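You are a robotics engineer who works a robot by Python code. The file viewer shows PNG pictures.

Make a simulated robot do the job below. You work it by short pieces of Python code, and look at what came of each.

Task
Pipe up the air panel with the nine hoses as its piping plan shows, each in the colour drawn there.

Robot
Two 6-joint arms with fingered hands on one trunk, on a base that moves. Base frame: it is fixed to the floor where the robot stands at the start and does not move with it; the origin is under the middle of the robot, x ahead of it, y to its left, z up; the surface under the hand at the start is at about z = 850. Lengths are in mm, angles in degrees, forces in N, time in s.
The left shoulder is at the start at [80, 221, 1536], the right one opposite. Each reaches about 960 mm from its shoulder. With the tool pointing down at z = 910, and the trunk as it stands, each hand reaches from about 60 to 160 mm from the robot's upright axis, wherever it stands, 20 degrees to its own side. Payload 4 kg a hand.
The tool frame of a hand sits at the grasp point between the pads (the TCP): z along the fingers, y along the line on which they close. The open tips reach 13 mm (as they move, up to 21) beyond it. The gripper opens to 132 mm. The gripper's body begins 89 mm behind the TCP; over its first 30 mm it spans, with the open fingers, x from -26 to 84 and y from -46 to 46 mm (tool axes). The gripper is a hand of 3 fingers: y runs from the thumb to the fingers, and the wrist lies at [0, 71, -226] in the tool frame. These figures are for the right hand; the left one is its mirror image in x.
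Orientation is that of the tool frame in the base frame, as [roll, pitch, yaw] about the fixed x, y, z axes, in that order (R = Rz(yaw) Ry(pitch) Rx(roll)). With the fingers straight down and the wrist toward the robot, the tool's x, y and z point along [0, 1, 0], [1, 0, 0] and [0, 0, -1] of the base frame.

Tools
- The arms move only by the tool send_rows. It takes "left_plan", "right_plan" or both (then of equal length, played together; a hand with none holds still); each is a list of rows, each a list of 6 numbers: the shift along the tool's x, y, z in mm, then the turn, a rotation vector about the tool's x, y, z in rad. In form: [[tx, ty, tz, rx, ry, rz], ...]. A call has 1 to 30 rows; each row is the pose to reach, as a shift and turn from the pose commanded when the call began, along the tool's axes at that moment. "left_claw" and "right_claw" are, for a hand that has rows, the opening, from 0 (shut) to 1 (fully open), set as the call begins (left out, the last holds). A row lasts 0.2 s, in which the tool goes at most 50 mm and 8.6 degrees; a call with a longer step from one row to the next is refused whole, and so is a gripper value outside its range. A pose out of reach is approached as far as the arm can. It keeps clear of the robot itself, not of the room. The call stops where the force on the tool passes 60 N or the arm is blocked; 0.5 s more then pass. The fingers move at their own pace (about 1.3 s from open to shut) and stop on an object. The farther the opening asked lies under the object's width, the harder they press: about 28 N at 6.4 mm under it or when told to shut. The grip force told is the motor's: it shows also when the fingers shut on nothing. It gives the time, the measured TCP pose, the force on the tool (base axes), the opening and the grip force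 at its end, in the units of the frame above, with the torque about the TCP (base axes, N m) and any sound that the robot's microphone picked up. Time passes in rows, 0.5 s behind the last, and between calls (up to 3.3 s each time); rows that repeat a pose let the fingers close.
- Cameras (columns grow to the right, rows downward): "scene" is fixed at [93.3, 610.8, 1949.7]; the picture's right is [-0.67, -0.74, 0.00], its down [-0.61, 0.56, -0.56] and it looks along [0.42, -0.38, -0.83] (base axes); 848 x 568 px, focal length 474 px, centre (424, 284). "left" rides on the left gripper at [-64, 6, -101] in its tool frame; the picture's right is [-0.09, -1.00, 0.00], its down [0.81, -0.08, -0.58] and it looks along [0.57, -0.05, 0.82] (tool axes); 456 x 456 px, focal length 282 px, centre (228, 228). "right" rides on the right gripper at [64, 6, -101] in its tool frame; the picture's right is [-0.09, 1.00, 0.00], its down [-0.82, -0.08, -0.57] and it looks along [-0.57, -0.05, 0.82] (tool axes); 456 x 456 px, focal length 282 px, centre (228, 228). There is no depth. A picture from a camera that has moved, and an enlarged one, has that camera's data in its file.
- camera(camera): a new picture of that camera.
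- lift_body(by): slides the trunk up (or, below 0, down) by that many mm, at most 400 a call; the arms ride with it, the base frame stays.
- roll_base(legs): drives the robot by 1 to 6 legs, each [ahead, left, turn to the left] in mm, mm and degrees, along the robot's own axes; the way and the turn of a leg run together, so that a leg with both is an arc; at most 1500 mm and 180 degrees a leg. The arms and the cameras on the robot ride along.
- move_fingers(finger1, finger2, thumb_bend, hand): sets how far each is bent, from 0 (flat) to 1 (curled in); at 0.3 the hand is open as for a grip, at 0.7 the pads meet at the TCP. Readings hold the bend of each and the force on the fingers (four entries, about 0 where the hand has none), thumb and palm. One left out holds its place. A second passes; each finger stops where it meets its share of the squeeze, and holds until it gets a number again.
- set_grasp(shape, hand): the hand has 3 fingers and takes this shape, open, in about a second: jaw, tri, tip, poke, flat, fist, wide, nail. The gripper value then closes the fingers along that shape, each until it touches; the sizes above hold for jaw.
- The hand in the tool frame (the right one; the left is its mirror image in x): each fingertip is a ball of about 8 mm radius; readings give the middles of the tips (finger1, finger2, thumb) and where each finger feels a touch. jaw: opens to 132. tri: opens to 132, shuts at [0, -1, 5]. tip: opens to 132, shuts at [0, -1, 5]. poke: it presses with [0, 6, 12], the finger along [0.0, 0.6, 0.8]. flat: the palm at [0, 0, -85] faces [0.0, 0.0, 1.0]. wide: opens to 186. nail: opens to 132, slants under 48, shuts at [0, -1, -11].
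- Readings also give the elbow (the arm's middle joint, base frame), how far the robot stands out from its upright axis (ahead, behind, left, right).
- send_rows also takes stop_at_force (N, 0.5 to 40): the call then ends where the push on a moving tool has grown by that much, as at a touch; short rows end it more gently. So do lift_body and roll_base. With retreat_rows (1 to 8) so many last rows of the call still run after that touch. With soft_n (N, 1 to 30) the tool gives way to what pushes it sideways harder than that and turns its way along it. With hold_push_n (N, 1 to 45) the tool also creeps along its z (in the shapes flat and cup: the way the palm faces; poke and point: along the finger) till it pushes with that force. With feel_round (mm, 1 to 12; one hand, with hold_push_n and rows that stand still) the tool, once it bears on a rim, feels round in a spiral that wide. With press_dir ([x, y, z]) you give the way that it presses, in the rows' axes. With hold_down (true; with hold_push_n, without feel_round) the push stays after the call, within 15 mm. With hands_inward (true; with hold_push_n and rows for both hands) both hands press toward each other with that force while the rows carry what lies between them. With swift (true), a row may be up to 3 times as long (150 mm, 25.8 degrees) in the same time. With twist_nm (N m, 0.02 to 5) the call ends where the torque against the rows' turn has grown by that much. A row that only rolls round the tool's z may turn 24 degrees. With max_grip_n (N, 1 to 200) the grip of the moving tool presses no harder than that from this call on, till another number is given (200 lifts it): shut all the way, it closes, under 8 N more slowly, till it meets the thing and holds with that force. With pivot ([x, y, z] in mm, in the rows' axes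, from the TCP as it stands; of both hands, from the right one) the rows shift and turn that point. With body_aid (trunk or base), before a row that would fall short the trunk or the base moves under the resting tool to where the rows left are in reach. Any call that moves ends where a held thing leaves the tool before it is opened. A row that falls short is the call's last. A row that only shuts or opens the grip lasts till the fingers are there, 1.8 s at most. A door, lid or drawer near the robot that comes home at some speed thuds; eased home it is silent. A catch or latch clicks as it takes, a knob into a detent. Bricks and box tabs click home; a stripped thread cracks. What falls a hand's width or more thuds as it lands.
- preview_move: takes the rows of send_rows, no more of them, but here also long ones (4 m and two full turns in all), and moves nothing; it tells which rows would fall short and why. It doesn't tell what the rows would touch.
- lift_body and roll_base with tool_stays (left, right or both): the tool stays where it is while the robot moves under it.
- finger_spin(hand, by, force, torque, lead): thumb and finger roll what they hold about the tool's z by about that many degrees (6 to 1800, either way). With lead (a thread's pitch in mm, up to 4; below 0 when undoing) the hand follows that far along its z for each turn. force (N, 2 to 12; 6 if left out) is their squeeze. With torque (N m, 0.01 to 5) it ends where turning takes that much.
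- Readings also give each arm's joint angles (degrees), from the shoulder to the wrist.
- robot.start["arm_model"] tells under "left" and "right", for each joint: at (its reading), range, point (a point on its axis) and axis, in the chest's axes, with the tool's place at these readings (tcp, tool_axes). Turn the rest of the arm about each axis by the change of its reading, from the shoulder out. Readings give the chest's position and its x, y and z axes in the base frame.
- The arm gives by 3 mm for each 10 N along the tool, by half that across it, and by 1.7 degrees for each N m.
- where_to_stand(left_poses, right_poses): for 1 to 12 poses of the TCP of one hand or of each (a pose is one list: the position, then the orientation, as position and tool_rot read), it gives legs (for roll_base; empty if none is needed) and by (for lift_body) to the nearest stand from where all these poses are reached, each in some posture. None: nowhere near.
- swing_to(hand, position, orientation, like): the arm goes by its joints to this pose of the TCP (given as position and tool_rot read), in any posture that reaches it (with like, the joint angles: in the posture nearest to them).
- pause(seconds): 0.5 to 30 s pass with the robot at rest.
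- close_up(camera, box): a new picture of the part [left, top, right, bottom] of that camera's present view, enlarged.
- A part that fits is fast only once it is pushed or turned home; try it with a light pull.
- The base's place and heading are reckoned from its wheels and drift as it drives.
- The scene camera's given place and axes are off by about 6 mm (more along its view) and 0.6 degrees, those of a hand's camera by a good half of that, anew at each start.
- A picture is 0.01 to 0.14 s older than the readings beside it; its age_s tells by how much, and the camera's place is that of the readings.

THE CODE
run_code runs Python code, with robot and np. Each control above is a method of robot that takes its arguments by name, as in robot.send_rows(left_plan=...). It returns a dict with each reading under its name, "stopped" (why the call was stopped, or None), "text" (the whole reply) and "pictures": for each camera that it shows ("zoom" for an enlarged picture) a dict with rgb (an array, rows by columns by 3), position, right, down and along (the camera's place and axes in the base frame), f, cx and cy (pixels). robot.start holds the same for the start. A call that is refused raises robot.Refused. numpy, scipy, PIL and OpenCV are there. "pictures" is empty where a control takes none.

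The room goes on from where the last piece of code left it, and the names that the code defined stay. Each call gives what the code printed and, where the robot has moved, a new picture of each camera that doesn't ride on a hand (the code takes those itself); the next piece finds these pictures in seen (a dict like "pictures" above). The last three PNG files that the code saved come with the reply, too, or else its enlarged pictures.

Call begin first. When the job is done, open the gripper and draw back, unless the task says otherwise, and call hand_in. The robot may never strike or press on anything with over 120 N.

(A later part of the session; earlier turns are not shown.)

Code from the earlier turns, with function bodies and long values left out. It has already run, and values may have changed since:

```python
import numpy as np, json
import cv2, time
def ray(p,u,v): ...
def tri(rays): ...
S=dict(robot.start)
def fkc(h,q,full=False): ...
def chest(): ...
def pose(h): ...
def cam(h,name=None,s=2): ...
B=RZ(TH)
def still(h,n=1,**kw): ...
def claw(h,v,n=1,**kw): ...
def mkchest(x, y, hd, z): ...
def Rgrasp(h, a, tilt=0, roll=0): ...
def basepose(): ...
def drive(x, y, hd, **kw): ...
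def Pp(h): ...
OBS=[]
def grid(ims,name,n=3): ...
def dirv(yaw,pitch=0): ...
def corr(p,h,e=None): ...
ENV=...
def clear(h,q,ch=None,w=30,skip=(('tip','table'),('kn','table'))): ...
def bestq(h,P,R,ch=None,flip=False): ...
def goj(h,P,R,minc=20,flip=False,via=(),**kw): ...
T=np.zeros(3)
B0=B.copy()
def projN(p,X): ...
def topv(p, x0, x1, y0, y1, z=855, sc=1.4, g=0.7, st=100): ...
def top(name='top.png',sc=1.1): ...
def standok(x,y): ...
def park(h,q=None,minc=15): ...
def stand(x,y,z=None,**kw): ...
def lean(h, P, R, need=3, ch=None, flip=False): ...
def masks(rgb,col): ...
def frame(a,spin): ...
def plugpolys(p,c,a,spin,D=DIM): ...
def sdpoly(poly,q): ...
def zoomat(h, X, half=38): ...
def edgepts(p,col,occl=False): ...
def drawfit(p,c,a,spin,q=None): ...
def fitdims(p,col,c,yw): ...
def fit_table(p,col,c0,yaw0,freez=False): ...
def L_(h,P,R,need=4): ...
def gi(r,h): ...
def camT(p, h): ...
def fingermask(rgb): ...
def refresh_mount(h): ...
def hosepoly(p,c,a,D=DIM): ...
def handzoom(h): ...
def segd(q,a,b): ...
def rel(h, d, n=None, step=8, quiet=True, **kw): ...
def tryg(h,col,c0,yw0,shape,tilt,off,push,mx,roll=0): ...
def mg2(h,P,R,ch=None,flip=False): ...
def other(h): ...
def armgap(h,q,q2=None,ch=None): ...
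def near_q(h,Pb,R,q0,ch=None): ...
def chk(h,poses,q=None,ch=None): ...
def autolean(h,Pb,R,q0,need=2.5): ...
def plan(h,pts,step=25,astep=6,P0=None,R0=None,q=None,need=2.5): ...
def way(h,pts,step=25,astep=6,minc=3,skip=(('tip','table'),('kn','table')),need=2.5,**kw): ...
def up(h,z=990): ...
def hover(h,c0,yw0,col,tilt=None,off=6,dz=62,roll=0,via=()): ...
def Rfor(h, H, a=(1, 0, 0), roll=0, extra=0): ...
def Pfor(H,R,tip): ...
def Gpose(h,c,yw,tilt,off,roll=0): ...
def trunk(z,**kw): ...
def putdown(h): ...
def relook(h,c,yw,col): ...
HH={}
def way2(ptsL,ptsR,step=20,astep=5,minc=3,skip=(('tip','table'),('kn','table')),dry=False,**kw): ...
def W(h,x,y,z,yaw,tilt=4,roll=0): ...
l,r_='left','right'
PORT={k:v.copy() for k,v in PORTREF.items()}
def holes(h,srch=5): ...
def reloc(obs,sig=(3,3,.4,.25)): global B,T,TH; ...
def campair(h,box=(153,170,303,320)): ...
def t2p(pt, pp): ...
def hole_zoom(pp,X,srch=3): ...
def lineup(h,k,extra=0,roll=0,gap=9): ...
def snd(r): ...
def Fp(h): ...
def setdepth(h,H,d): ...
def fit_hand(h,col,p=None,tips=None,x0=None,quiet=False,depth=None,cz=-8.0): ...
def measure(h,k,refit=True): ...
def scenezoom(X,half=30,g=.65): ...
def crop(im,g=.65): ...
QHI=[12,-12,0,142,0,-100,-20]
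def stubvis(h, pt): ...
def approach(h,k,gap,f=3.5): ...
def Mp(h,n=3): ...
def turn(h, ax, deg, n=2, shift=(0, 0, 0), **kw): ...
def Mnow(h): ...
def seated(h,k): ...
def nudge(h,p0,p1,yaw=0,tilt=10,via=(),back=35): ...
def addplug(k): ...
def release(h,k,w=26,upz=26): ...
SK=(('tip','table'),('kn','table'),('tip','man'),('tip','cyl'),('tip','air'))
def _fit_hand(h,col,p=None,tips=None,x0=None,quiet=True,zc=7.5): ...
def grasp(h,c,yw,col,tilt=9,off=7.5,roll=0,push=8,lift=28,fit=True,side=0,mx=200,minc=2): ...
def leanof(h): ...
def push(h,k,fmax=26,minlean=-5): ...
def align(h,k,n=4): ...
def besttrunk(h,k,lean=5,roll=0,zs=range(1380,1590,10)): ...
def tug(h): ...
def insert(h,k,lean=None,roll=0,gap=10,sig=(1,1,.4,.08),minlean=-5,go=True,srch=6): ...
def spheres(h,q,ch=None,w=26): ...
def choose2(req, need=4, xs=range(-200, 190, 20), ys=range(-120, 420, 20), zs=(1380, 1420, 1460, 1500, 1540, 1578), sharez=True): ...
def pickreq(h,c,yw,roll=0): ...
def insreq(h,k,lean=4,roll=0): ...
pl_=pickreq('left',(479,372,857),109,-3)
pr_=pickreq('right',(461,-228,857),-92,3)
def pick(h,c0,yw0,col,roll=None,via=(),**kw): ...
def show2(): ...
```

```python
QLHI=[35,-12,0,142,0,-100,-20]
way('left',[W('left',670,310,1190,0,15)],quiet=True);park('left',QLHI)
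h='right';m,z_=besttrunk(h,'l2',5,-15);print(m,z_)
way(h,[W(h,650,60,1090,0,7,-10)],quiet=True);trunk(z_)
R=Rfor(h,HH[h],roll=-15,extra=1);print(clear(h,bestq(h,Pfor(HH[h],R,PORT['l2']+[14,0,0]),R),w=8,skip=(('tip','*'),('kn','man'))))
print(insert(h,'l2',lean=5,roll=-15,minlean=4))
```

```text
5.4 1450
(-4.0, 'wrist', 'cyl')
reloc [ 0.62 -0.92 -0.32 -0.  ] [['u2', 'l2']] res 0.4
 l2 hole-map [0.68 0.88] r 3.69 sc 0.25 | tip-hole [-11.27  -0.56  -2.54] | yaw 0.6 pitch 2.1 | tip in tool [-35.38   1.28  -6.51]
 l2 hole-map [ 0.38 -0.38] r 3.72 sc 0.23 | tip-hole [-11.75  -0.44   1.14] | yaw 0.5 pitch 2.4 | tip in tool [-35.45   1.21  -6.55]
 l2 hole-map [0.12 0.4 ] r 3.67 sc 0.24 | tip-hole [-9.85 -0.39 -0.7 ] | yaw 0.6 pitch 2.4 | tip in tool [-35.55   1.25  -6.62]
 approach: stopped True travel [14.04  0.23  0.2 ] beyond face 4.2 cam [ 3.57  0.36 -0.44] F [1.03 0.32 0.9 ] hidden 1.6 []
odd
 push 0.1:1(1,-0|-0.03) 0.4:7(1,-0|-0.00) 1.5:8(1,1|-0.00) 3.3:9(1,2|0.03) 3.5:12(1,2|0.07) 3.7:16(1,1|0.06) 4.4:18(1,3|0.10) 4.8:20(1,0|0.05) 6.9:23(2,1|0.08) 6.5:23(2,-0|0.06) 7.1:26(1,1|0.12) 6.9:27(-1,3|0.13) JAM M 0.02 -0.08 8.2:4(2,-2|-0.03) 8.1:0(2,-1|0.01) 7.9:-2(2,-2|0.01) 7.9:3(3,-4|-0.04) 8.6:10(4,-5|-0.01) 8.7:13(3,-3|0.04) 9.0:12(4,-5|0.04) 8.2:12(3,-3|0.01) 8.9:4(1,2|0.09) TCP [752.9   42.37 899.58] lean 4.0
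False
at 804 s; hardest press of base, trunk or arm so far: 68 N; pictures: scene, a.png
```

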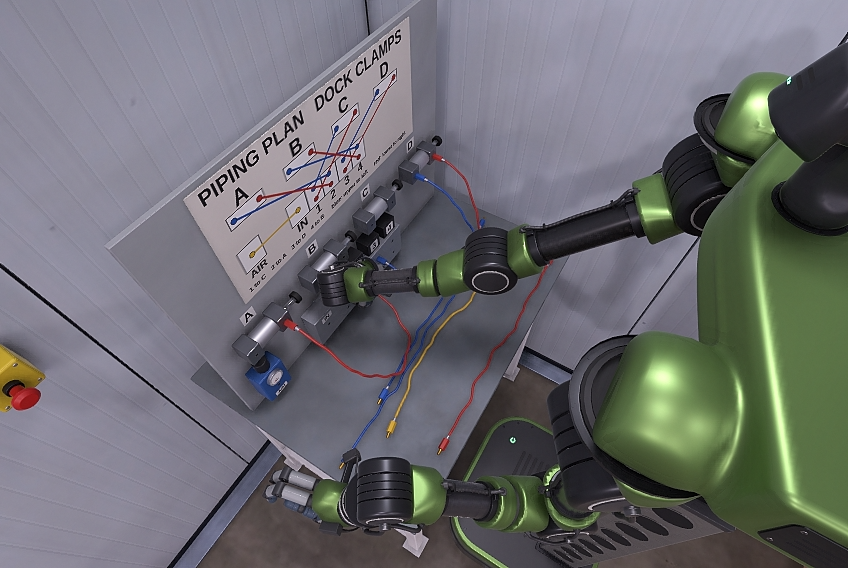

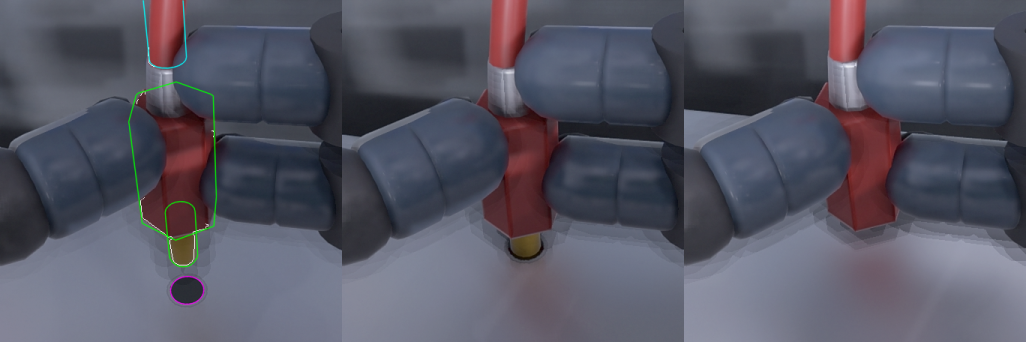

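```python
print(S['stopped'],Fp(h),Pp(h),leanof(h),clear(h,S[h+'_joint angles'],w=8,skip=(('tip','*'),('kn','*'))))
for i in range(4):
    r=turn(h,[0,-1,0],1.0);print(r['stopped'],Fp(h),Mnow(h),Pp(h),round(leanof(h),1),snd(r),clear(h,S[h+'_joint angles'],w=8,skip=(('tip','*'),('kn','*'))))
pt,pp=campair(h);grid([(255*(pt['rgb']/255)**.7).astype(np.uint8)],'a.png',1);gi(r,h)
```

```text
stopped in row 2 (right hand): the arm was blocked (hand on something outside); the commanded pose is now the measured one [-3.84  1.13  1.7 ] [752.9   42.37 899.58] 4.03978777208552 (-8.6, 'wrist', 'cyl')
None [-20.37  -6.8   14.8 ] [-0.03  0.46  0.15] [753.23  43.84 896.18] 4.4 [] (-8.0, 'wrist', 'cyl')
None [-22.58  -5.83  14.6 ] [-0.04  0.52  0.03] [753.51  45.11 896.98] 5.5 [] (-2.7, 'wrist', 'cyl')
None [-23.72  -6.85  14.4 ] [-0.02  0.56  0.07] [753.63  45.18 896.78] 6.1 [] (-0.7, 'wrist', 'cyl')
None [-19.97  -7.23  15.7 ] [-0.08  0.61  0.09] [753.85  45.22 896.58] 7.1 [] (2.5, 'wrist', 'cyl')
  w 8.1 g 27.7 [[11.9, 8.7, -11.5], [-11.7, 11.1, -10.6], [0.3, -9.4, -16.2]] [12.4, 14.4, 0.0, 0.0, 45.3, 0.0] [[9.5, 3.1, -8.6], [-13.9, 6.7, -5.7], [-1.8, -6.4, -10.5]]
at 808 s; hardest press of base, trunk or arm so far: 68 N; pictures: scene, a.png
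```

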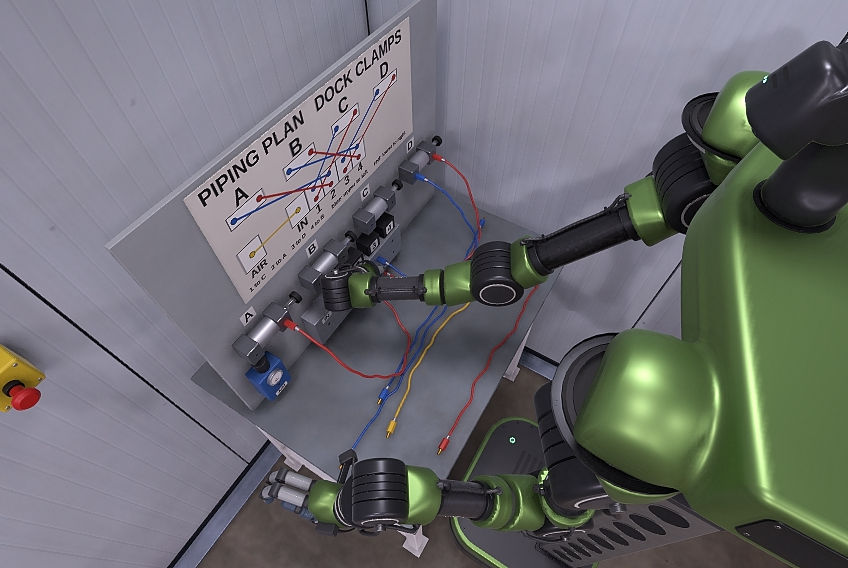

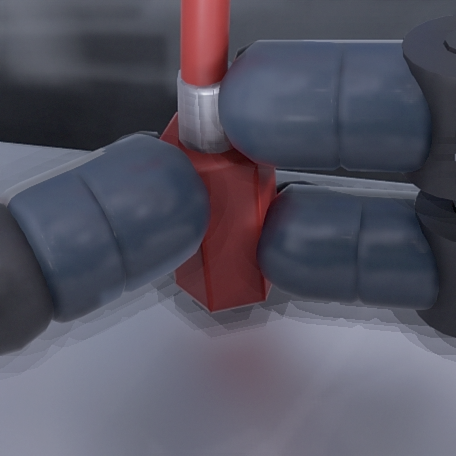

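```python
def wclear(h): return clear(h,S[h+'_joint angles'],w=8,skip=(('tip','*'),('kn','*')))[0]
def wclear(h):
    q=near_q(h,*pose(h),np.array(S[h+'_joint angles']))
    return clear(h,S[h+'_joint angles'] if q is None else q,w=8,skip=(('tip','*'),('kn','*')))[0]
for i in range(6):
    F=Fp(h);r=rel(h,[-1.5 if F[0]<-14 else 0,np.clip(F[1]*.2,-1.2,1.2),np.clip(F[2]*.25,-1.5,1.5)],2);print(Fp(h),Mnow(h),Pp(h),snd(r),wclear(h))
    if np.hypot(*Fp(h)[1:])<2:break
pt,pp=campair(h);grid([(255*(pt['rgb']/255)**.7).astype(np.uint8)],'a.png',1);gi(r,h)
```

```text
[-20.5   -4.78  12.  ] [-0.02  0.53  0.04] [753.82  45.13 896.68] [] -1.0
[-16.02  -4.44   8.6 ] [-0.01  0.39  0.01] [753.82  45.13 896.78] [] -0.6
[-11.53  -1.6    3.5 ] [ 0.01  0.24 -0.01] [753.7   45.06 897.08] [] -0.4
[-13.34  -1.37   4.2 ] [ 0.02  0.27 -0.04] [753.79  45.03 897.18] [] -0.8
[-10.45  -1.5    3.8 ] [0.02 0.24 0.02] [753.77  44.93 897.38] [] -0.4
[-9.72 -0.77  0.8 ] [0.04 0.17 0.03] [753.97  44.56 897.78] [] -0.5
  w 7.1 g 28.1 [[11.8, 9.3, -10.3], [-12.1, 12.3, -9.7], [-0.3, -10.6, -15.2]] [14.4, 15.7, 0.1, 0.0, 31.9, 0.0] [[9.1, 4.2, -7.2], [-13.5, 7.7, -6.2], [-2.7, -5.5, -8.6]]
at 811 s; hardest press of base, trunk or arm so far: 68 N; pictures: scene, a.png
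```

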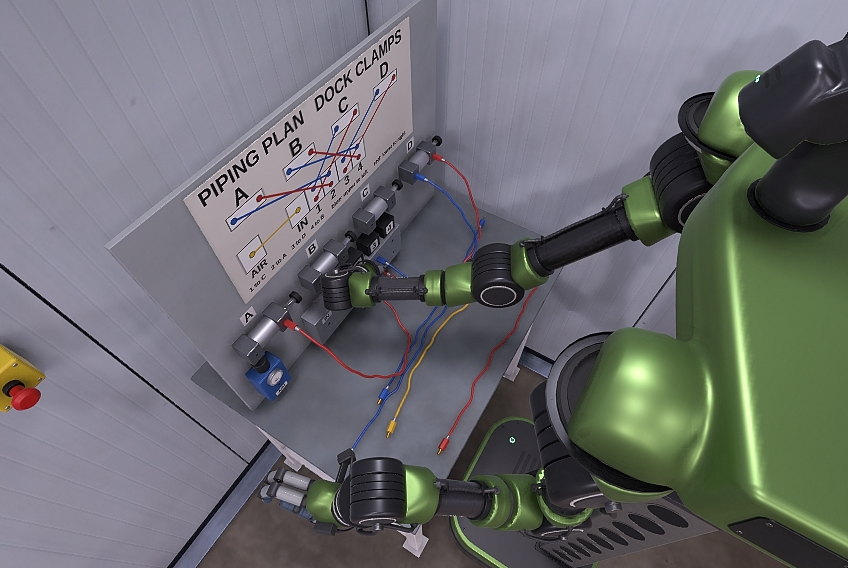

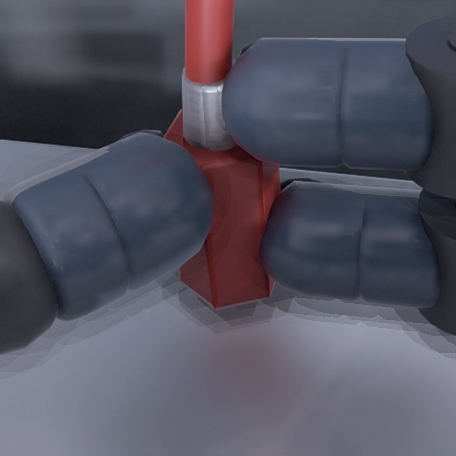

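```python
HEARD=[]
def upd(r):
    for k,v in r.items():
        if k not in('pictures','text'): S[k]=v
    for ln in r.get('text','').split('\n'):
        if ln.startswith('heard'):HEARD.append((r.get('time_s'),ln));print('  ',ln,r.get('time_s'))
    return r
P0=Pp(h)
for i in range(4):
    r=rel(h,[1.5,0,.3],2);print(Fp(h),Pp(h)-P0,wclear(h))
    if Fp(h)[0]<-19:break
for i in range(14):
    r=rel(h,[-1.5,0,0],2);print(Fp(h),Pp(h)-P0)
    if Fp(h)[0]>6:break
rel(h,[2.5,0,0],1)
```

```text
[-14.76   0.51   0.1 ] [-0.03 -0.1   0.1 ] -1.2
[-16.76   1.52   0.6 ] [ 0.16 -0.15  0.1 ] -1.2
[-18.2    1.94  -0.1 ] [ 0.3 -0.4  0.2] -1.6
[-18.96   2.17  -1.1 ] [ 0.47 -0.87  0.2 ] -1.5
[-18.26   1.02   1.3 ] [ 0.6 -0.8  0.2]
[-16.27   2.1    1.3 ] [ 0.57 -0.9   0.1 ]
[-12.06   1.9    0.9 ] [ 0.57 -0.9   0.2 ]
[-6.77  1.79 -2.2 ] [ 0.44 -0.97  0.4 ]
[-4.42  2.35 -1.8 ] [ 0.42 -1.06  0.6 ]
[-2.24  1.6  -1.6 ] [ 0.42 -1.06  0.7 ]
[ 0.99  0.54 -3.1 ] [ 0.26 -0.18  0.6 ]
[ 4.49  1.07 -3.6 ] [ 0.1  -0.03  0.8 ]
[ 7.89 -1.19 -5.  ] [-0.72 -0.31  2.1 ]
at 820 s; hardest press of base, trunk or arm so far: 68 N; pictures: scene
```

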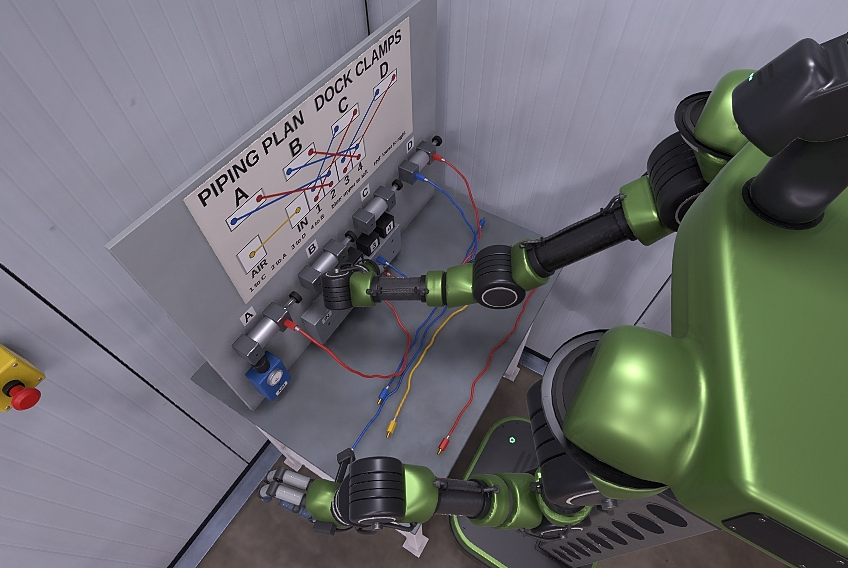

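```python
def release(h,k,w=24,upz=24):
    u=-(B.T@pose(h)[1][:,2]);u[0]=0;u/=np.linalg.norm(u)
    claw(h,w/132,3);r=rel(h,[-8,0,0],2,stop_at_force=5);r=rel(h,u*upz+[-6,0,0],step=6,stop_at_force=5);r=rel(h,u*12+[-35,0,0],step=10,stop_at_force=5)
    if r['stopped']:print('release stopped',Fp(h))
    addplug(k)
release(h,'l2');im=seated(h,'l2')
way(h,[W(h,660,70,1000,0,15,-10),W(h,640,0,1110,0,25)],quiet=True);trunk(1578);park(h,QHI)
grid([im,crop(scenezoom((PORT['l2']+PORT['u3'])/2-[10,0,0],24)['rgb'])],'a.png',2);top(sc=1.2);
```

```text
at 835 s; hardest press of base, trunk or arm so far: 68 N; pictures: scene, a.png, top.png
```

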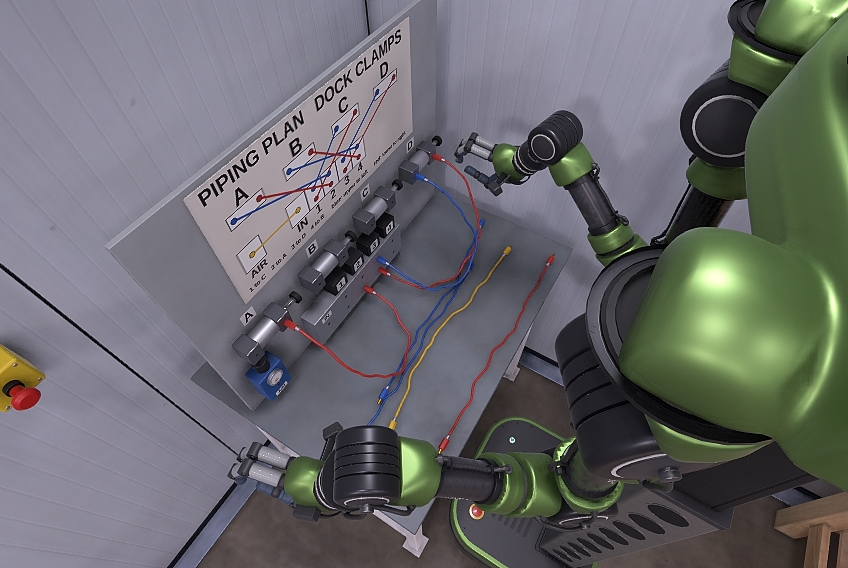

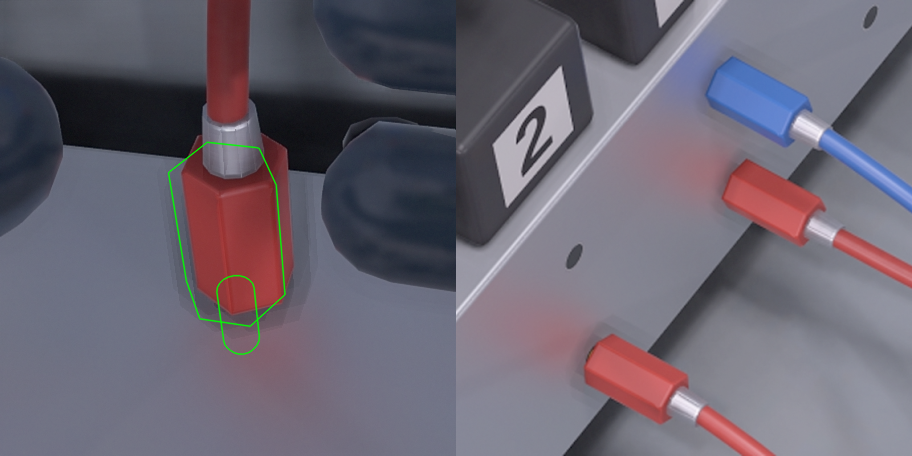

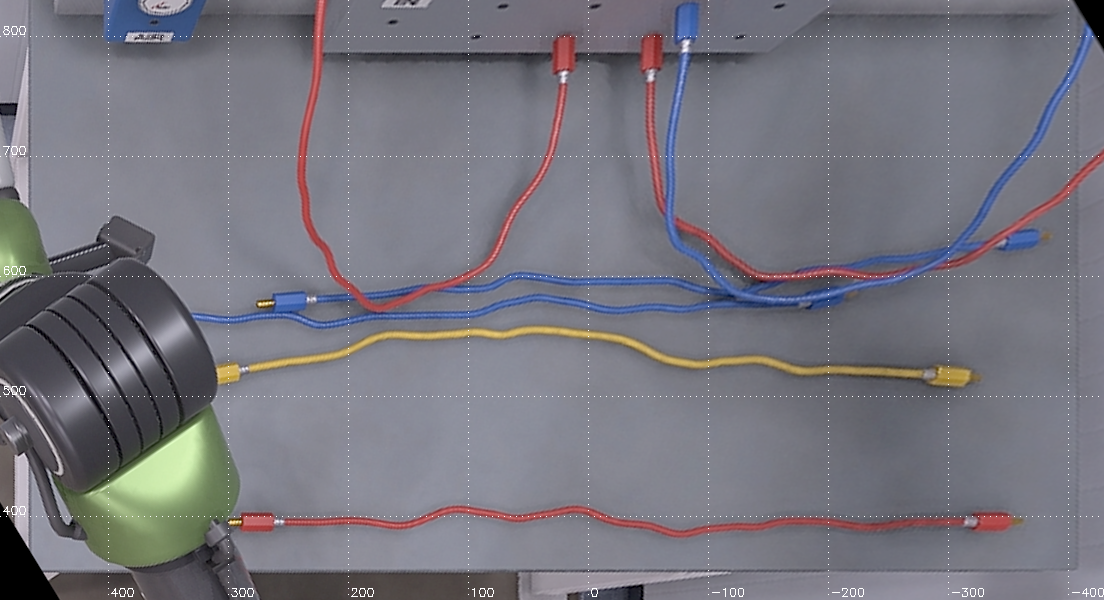

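```python
def push(h,k,fmax=26,minlean=-5,maxjam=3):
    P0=Pp(h);L=[];jam=0;n0=len(HEARD)
    def snapped():return any('snap' in x[1] for x in HEARD[n0:])
    def lg(r):L.append('%.1f:%.0f(%.0f,%.0f|%.2f)%s'%((Pp(h)-P0)[0],-Fp(h)[0],Fp(h)[1],Fp(h)[2],Mnow(h)[1],'*' if snd(r) else ''))
    def give():
        F=Fp(h);d=np.sign(F)*np.clip(np.abs(F)-.7,0,4);return d[1]*.2,d[2]*.3
    cmd=0;hist=[]
    for i in range(40):
        if wclear(h)<-2:
            r=turn(h,[0,-1,0],1.0);L.append('LEAN');lg(r)
            if snapped():break
        dy,dz=give();r=rel(h,[1.6,dy,dz],2);lg(r)
        if snapped():break
        if r['stopped'] or Mnow(h)[1]<-.6:print('odd',r['stopped']);break
        hist.append(-Fp(h)[0]+2*(Pp(h)-P0)[0])
        if len(hist)>3 and hist[-1]-hist[-4]<2.5:print('odd: no progress and no rise in force');rel(h,[-5,0,0],2);break
        if -Fp(h)[0]>fmax:
            jam+=1;hist=[]
            if jam>maxjam:break
            rel(h,[-4,0,0],2);F,M=Mp(h,2);m=M[1]+.004*F[0];L.append('JAM M %.2f %.2f'%(m,M[2]))
            ty=np.clip(m*25,-1.5,max(0,min(1.5,leanof(h)-minlean,(wclear(h)-2)/3.5)));tz=np.clip(M[2]*20,-1.2,1.2)
            r=turn(h,np.array([0,ty,tz])/max(np.hypot(ty,tz),1e-6),np.hypot(ty,tz));lg(r)
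            if not snapped():r=rel(h,[0,0,np.sign(m)*1.0],2);lg(r)
            if snapped():break
    if snapped():
        for i in range(4):
            if -Fp(h)[0]>14 or Mnow(h)[1]<-.6 or wclear(h)<-2:break
            dy,dz=give();r=rel(h,[1.5,dy,dz],2);lg(r)
    print(' push',' '.join(L),'TCP',Pp(h),'lean %.1f'%leanof(h),'wrist clear',wclear(h));return snapped()
def regrip(h,k,out,lean=9,roll=0,off=8.5):
    # take a plug that sticks in port k, 'out' mm short of home
    del_=ENV.pop('p'+k,None)
    if S[h+'_shape']!='jaw':upd(robot.set_grasp(shape='jaw',hand=h))
    claw(h,26/132,6);R=Rgrasp(h,dirv(0),lean,roll);Rp=B.T@R;sx=1 if h=='left' else -1
    c=PORT[k]-[13+out,0,0];ct=np.array([sx*off,0,5+off*np.tan(np.radians(lean))]);G=c-Rp@ct;u=-Rp[:,2]
    goj(h,G+u*60-[50,0,0],R,minc=3,quiet=True);still(h,1);ob=holes(h,6)
    if ob[1]:reloc([ob],(1.5,1.5,.6,.1))
    R=Rgrasp(h,dirv(0),lean,roll)
    way(h,[(G+u*30-[8,0,0],R),(G-[6,0,0],R)],step=8,skip=SK,need=.5,quiet=True,minc=0,stop_at_force=5)
    way(h,[(G,R)],step=3,skip=SK,need=.5,quiet=True,minc=-1,stop_at_force=5);still(h,1)
    pt,pp=campair(h);P,Rr=t2p(pt,pp);print('TCP',P,Pp(h),G,wclear(h))
    HH[h]=dict(c=ct,a=Rp.T@dirv(0),tip=ct+Rp.T@dirv(0)*27)
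    return drawfit(pp,c,dirv(0),0)
h='right';park(h,[0,-20,0,135,0,-100,-50])
R=Rgrasp(h,dirv(0),9,-8);print([(z,round(mg2(h,PORT['l2']-[23,0,-6],R,mkchest(*basepose(),z)),1)) for z in range(1440,1560,20)])
trunk(1490)
im=regrip(h,'l2',2,roll=-8);grid([im,cam(h)['rgb']],'a.png',2)
```

```text
[(1440, np.float64(11.2)), (1460, np.float64(13.7)), (1480, np.float64(12.5)), (1500, np.float64(9.7)), (1520, np.float64(6.3)), (1540, np.float64(1.4))]
reloc [-1.31  1.78 -0.16  0.08] [['IN', 'u2', 'l4']] res 1.1
TCP [749.18  45.27 910.86] [749.57  46.07 910.84] [749.91  46.17 910.86] 14.1
at 851 s; hardest press of base, trunk or arm so far: 68 N; pictures: scene, a.png
```

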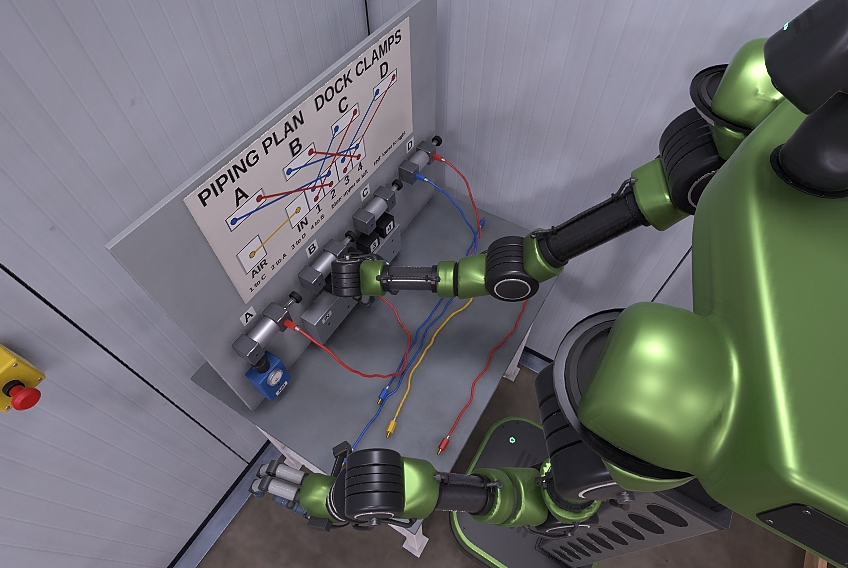

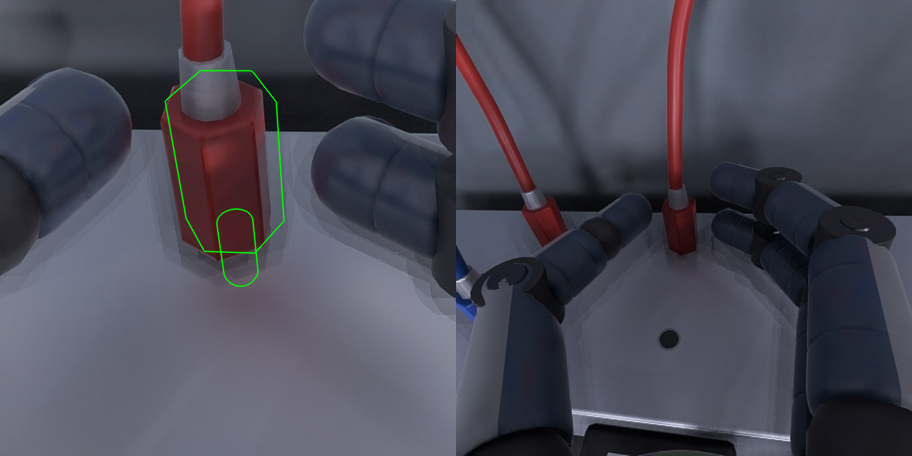

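```python
def nullside(h,n=4):
    for i in range(n):
        F=Fp(h)
        if np.hypot(F[1],F[2])<1.8:break
        rel(h,[0,np.clip(F[1]*.2,-1.2,1.2),np.clip(F[2]*.25,-1.5,1.5)],2)
    print('F',Fp(h))
rel(h,[0,-1.7,.8],2)
r=claw(h,0,6,max_grip_n=200);gi(r,h);print(Fp(h));nullside(h)
ok=push(h,'l2',fmax=28,minlean=7);gi(S,h);print(ok)
pt,pp=campair(h);grid([(255*(pt['rgb']/255)**.7).astype(np.uint8)],'a.png',1)
```

```text
w 10.2 g 20.0 [[12.8, 10.4, 4.4], [-12.1, 12.6, 4.7], [0.0, -13.3, 3.4]] [5.6, 10.1, 0.0, 0.1, 16.7, 0.0] [[10.6, 3.9, 4.9], [-10.7, 7.3, 5.6], [-0.3, -7.2, 4.4]]
[-0.75  1.68  0.1 ]
F [-0.75  1.68  0.1 ]
   heard: snap 857.3
 push 0.8:4(1,1|-0.01) 0.8:6(3,0|-0.04) 1.1:10(0,1|0.02) 1.4:11(-0,1|0.00)* 1.8:15(-0,1|-0.01) TCP [750.96  45.13 911.44] lean 8.2 wrist clear 11.6
  w 11.2 g 28.2 [[12.8, 10.4, 4.4], [-12.4, 13.2, 4.7], [-0.5, -12.6, 1.3]] [9.9, 14.8, 0.0, 0.0, 28.9, 0.1] [[10.4, 5.8, 4.4], [-11.6, 8.4, 4.8], [-0.3, -5.5, 1.1]]
True
at 858 s; hardest press of base, trunk or arm so far: 68 N; pictures: scene, a.png
```

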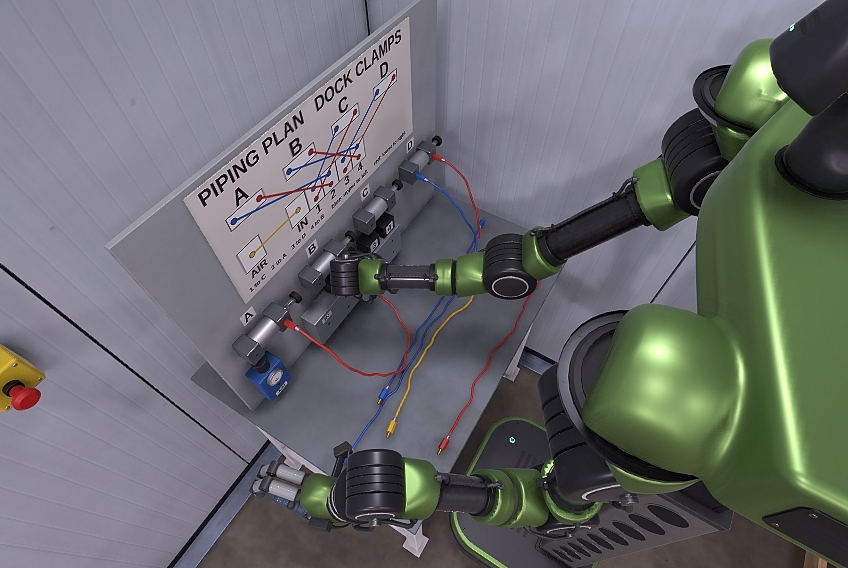

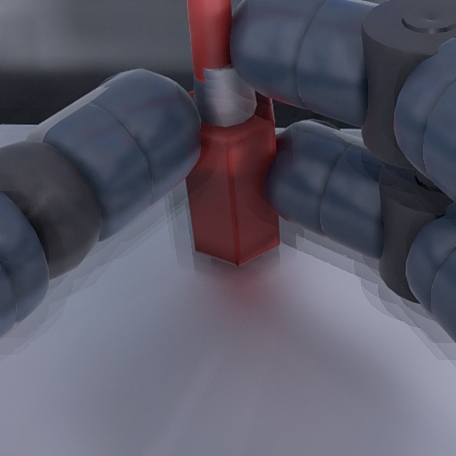

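```python
print(tug(h));release(h,'l2',w=26)
way(h,[W(h,660,60,1000,0,15,-8),W(h,640,0,1110,0,25)],quiet=True)
upd(robot.set_grasp(shape='nail',hand=h));claw(h,26/132,6)
trunk(1578);park(h,QHI)
zz=scenezoom((PORT['l2']+PORT['u3'])/2-[10,0,0],24);grid([crop(zz['rgb'])],'a.png',1)
print(choose2([pickreq('left',(566,413,857),90,-3)]))
```

```text
tug F [ 3.93 -2.21  0.4 ] moved [-0.23  0.28 -0.2 ]
True
(np.float64(5.1), 117, 120, [1578])
at 880 s; hardest press of base, trunk or arm so far: 68 N; pictures: scene, a.png
```

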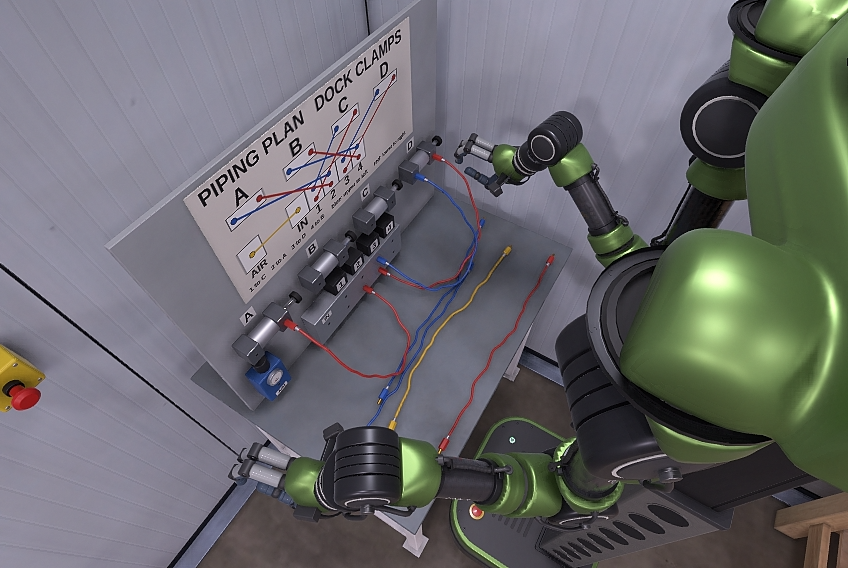

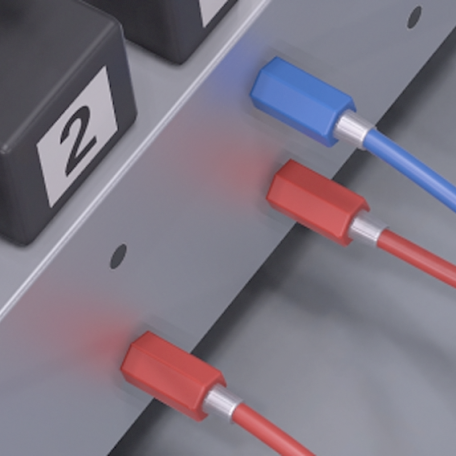

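```python
# how far does the gauge stand out? from the calibration views
o1,o2=corr(OBS[0][1],'left'),corr(OBS[1][1],'left');o3=corr(OBS[2][1],'left')
X,e=tri([ray(o1,269,185),ray(o2,709-456,309),ray(o3,1153-912,187)]);print('gauge',B0.T@X,e)
pl_=pickreq('left',(517,304,857),99,-3);pr_=pickreq('right',(516,-302,857),-93,3)
print(choose2([pl_+pr_],need=3))
def insclear(h,k,lean,roll,ch,cx=6.5,w=8):
    R=Rgrasp(h,dirv(0),lean,roll);sx=1 if h=='left' else -1;P=PORT[k]-[13,0,0]-B.T@R@np.array([sx*cx,1,-8]);q=bestq(h,P,R,ch)
    if q is None:return None
    return round(mg2(h,P,R,ch),1),clear(h,q,ch,w=w,skip=(('tip','*'),('kn','man'),('kn','cyl'),('kn','air')))
for ro in(-15,-25,-35):print('AIR',ro,insclear('left','AIR',5,ro,mkchest(120,130,0,1540)))
for ro in(10,20,30):print('IN',ro,[insclear('right','IN',le,ro,mkchest(120,130,0,1480)) for le in(5,7)])
```

```text
gauge [768.71 374.56 976.41] [0.9221750133622443, 0.6305113218068589, 0.35056685745492905]
(np.float64(3.2), 100, 140, [1578])
AIR -15 (np.float64(16.5), (-2.5, 'flange', 'cyl'))
AIR -25 (np.float64(16.0), (-2.2, 'body', 'air'))
AIR -35 (np.float64(14.0), (2.4, 'body', 'air'))
IN 10 [(np.float64(5.9), (-2.5, 'flange', 'cyl')), (np.float64(7.6), (3.2, 'flange', 'cyl'))]
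IN 20 [(np.float64(11.1), (-2.4, 'flange', 'cyl')), (np.float64(12.5), (3.2, 'flange', 'cyl'))]
IN 30 [(np.float64(14.1), (-2.4, 'flange', 'cyl')), (np.float64(15.3), (3.2, 'flange', 'cyl'))]
at 880 s; hardest press of base, trunk or arm so far: 68 N; pictures: none, as the robot has not moved
```

```python
ENV['gauge']=((768,358,959),(775,392,993));ENV['air']=((774,342,900),(820,408,1003));ENV['knob']=((779,358,1003),(820,392,1040))
SK=(('tip','table'),('kn','table'),('tip','man'),('tip','cyl'),('tip','air'))
print(insclear('left','AIR',6,-10,mkchest(100,140,0,1540)),insclear('right','IN',6,15,mkchest(100,140,0,1460)))
drive(100,140,0)
pick('right',np.array([516,-302.]),-93,'y')
pick('left',np.array([517,304.]),99,'y')
show2()
```

```text
(np.float64(13.4), (0.4, 'flange', 'cyl')) (np.float64(8.9), (0.4, 'flange', 'cyl'))
drive None [104.29 143.16   0.04] [517.0, 290.0, 458.0, 326.0]
plug [ 518.65 -298.38  856.99] -93.8 {'n': 246, 'rms': 0.15, 'spin': -2, 'pitch': -1.4}
touch [-0.83 -1.22  0.91] [0.0, 0.0, 0.0, 0.1, 0.6, 0.0] True
  w 6.4 g 28.5 [[12.8, 11.0, -10.7], [-12.0, 12.1, -10.1], [0.0, -9.1, -15.0]] [10.3, 13.1, 0.0, 0.0, 22.4, 0.0] [[11.7, 5.8, -9.1], [-12.5, 6.7, -6.2], [-0.8, -5.3, -10.0]]
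  in hand right : c [-6.5   1.08 -8.  ] tip [-33.45  -0.24  -5.  ] yaw -2.8 pitch -6.3 spin -13 rms 0.22 n 266
plug [521.67 302.49 857.  ] 100.1 {'n': 257, 'rms': 0.14, 'spin': 0, 'pitch': -0.3}
touch [1.32 0.42 0.71] [0.1, 0.0, 0.1, 0.0, 0.9, 0.0] True
  w 7.2 g 27.9 [[-11.5, 11.4, -10.5], [11.9, 13.9, -10.8], [-0.4, -8.0, -14.9]] [8.7, 13.3, 0.0, 0.0, 22.2, 0.0] [[-10.5, 6.2, -10.0], [12.6, 8.3, -7.2], [0.9, -4.0, -10.0]]
  in hand left : c [ 8.48  1.71 -8.  ] tip [35.52  0.5  -5.83] yaw 2.6 pitch -4.6 spin -48 rms 0.15 n 265
at 910 s; hardest press of base, trunk or arm so far: 68 N; pictures: scene, a.png
```

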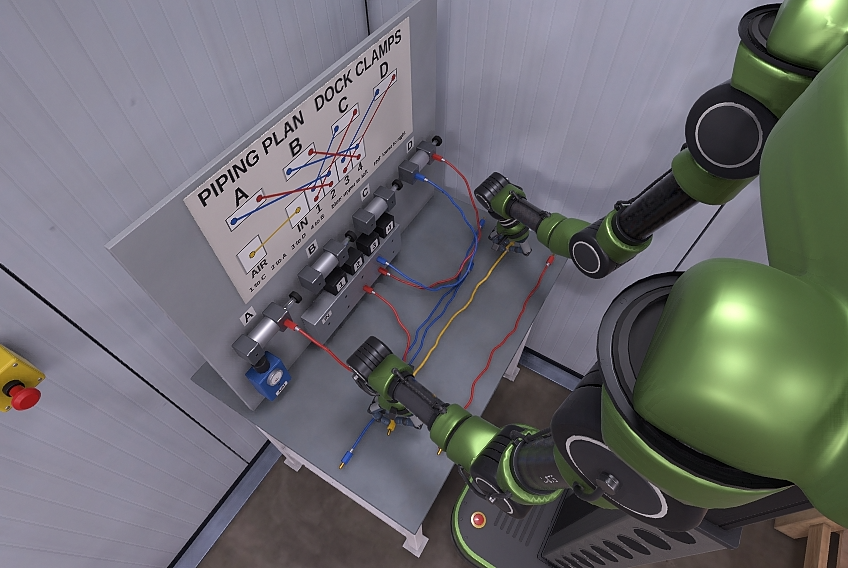

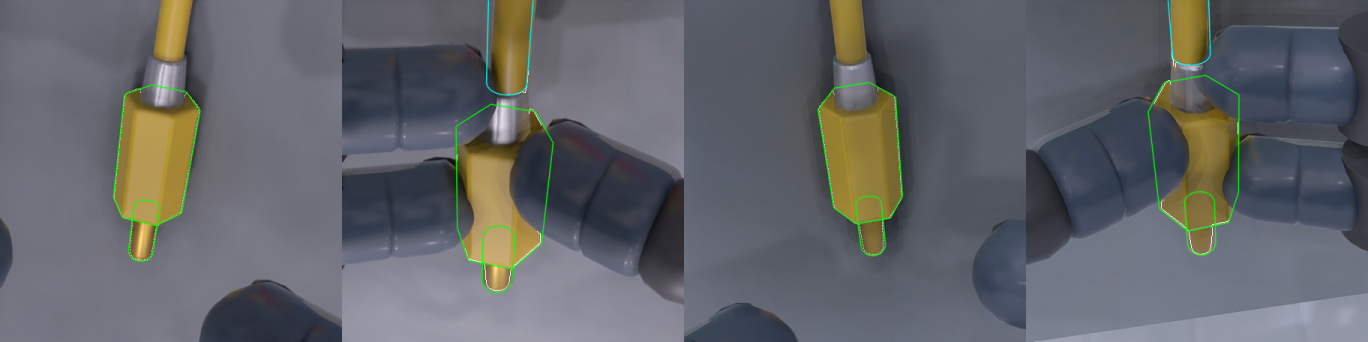

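```python
import inspect
p=cam('scene');from PIL import Image
Image.fromarray(cv2.resize(p['rgb'],None,fx=1.6,fy=1.6,interpolation=cv2.INTER_CUBIC)).save('s.png')
top()
print(Pp('left'),Pp('right'),basepose(),S['chest position'])
```

```text
[517.99 297.79 873.54] [ 512.81 -293.45  873.04] [104.45 143.     0.04] [56.8, 164.3, 1577.6]
at 910 s; hardest press of base, trunk or arm so far: 68 N; pictures: s.png, top.png
```

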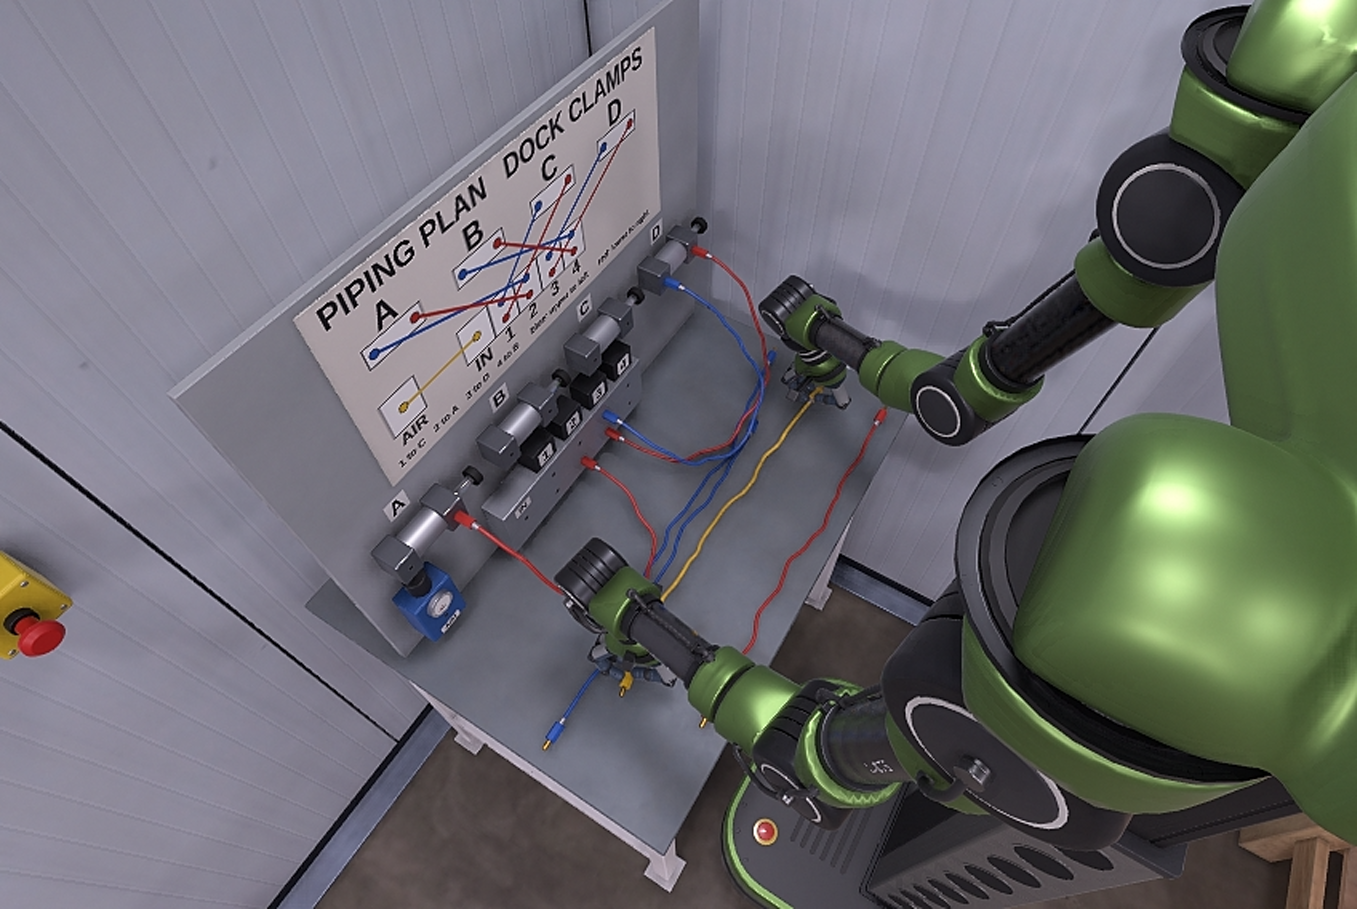

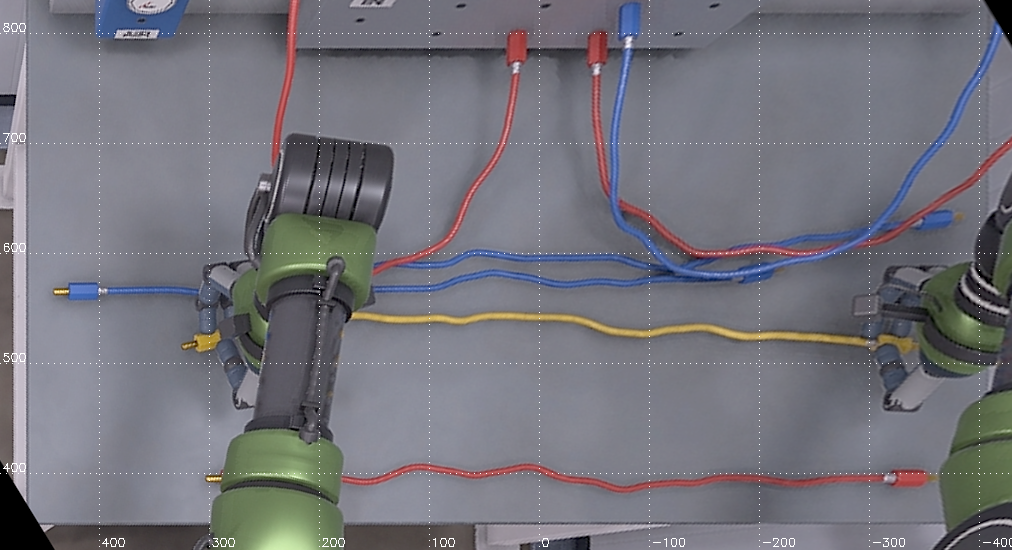

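```python
l='left';r_='right'
PL=[W(l,490,300,960,97,6),W(l,490,310,1050,90,6),W(l,520,370,1060,55,8),W(l,590,400,1060,20,8,-8)]
PR=[W(r_,490,-285,960,-92,6),W(r_,490,-270,1050,-88,6),W(r_,520,-130,1060,-55,8),W(r_,570,40,1060,-25,8,8)]
way2(PL,PR,dry=True)
```

```text
way2 clear (120.5, 'wrist', 'pDL', 'right') gap 189 {'left': array([  -0.68,    3.47,    0.  ,  107.18,  -35.18, -112.32,  -79.07]), 'right': array([ -25.9 ,   -3.86,    0.  ,  113.72,  -29.6 , -112.19,  -42.33])}
at 910 s; hardest press of base, trunk or arm so far: 68 N; pictures: none, as the robot has not moved
```

```python
r=way2(PL,PR)
top()
print(Fp(l),Fp(r_))
```

```text
way2 clear (120.5, 'wrist', 'pDL', 'right') gap 189 {'left': array([  -0.68,    3.47,    0.  ,  107.18,  -35.18, -112.32,  -79.07]), 'right': array([ -25.9 ,   -3.86,    0.  ,  113.72,  -29.6 , -112.19,  -42.33])}
stop None [(array([ 590.15,  400.48, 1060.84]), 7.3, 28.0), (array([ 570.42,   41.42, 1060.24]), 6.4, 28.4)]
[-0.38  0.11 -0.2 ] [0.06 0.19 0.4 ]
at 917 s; hardest press of base, trunk or arm so far: 68 N; pictures: scene, top.png
```

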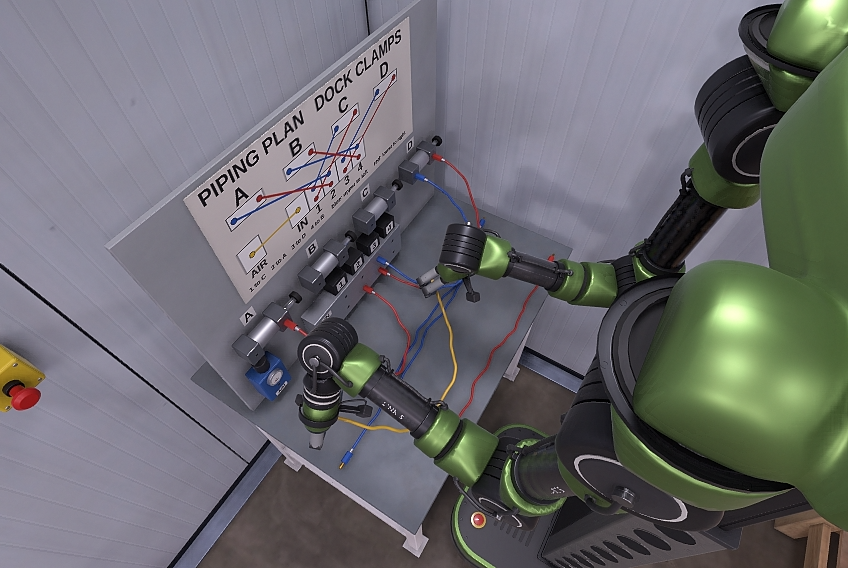

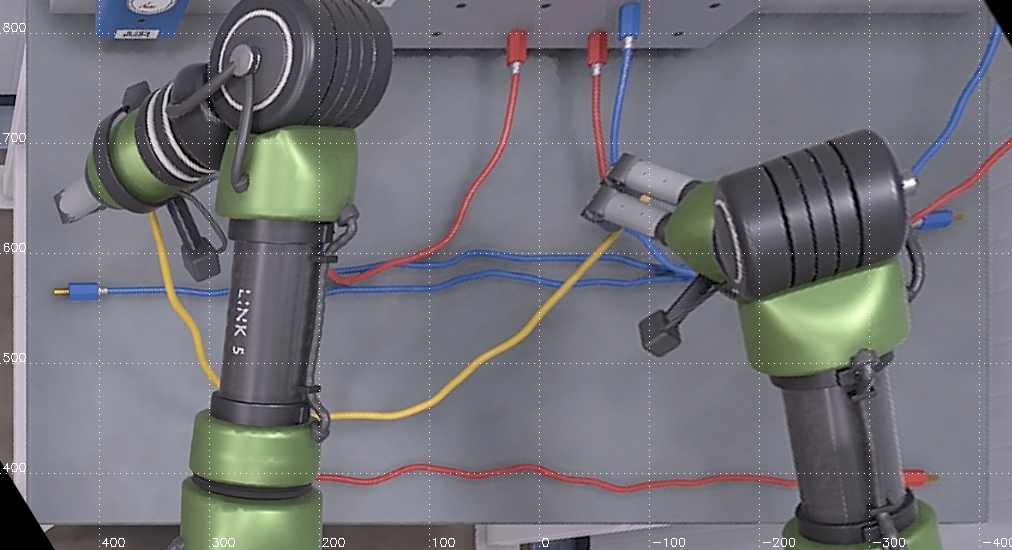

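```python
trunk(1540)
PL=[W(l,650,400,1000,5,8,-10),W(l,695,385,945,0,9,-10)]
PR=[W(r_,620,90,1030,-15,8,12),W(r_,665,120,1010,-10,8,15)]
way2(PL,PR,dry=True)
print(besttrunk(l,'AIR',6,-10),besttrunk(r_,'IN',6,15))
r=way2(PL,PR)
grid([cam(l)['rgb'],cam(r_)['rgb']],'a.png',2)
print(Fp(l),Fp(r_))
```

```text
way2 clear (53.3, 'kn', 'gauge', 'left') gap 121 {'left': array([ -0.54,  15.33,   0.  ,  78.99, -30.2 , -87.17, -85.81]), 'right': array([ -25.63,   20.1 ,    0.  ,   83.4 ,  -26.  , -111.44,  -58.64])}
(np.float64(19.7), 1490) (np.float64(10.6), 1460)
way2 clear (53.3, 'kn', 'gauge', 'left') gap 121 {'left': array([ -0.54,  15.33,   0.  ,  78.99, -30.2 , -87.17, -85.81]), 'right': array([ -25.63,   20.1 ,    0.  ,   83.4 ,  -26.  , -111.44,  -58.64])}
stop None [(array([693.3 , 382.86, 947.64]), 7.2, 28.2), (array([ 661.9 ,  122.1 , 1009.44]), 6.4, 28.2)]
[0.48 0.9  0.1 ] [ 0.46 -0.55 -0.2 ]
at 920 s; hardest press of base, trunk or arm so far: 68 N; pictures: scene, a.png
```

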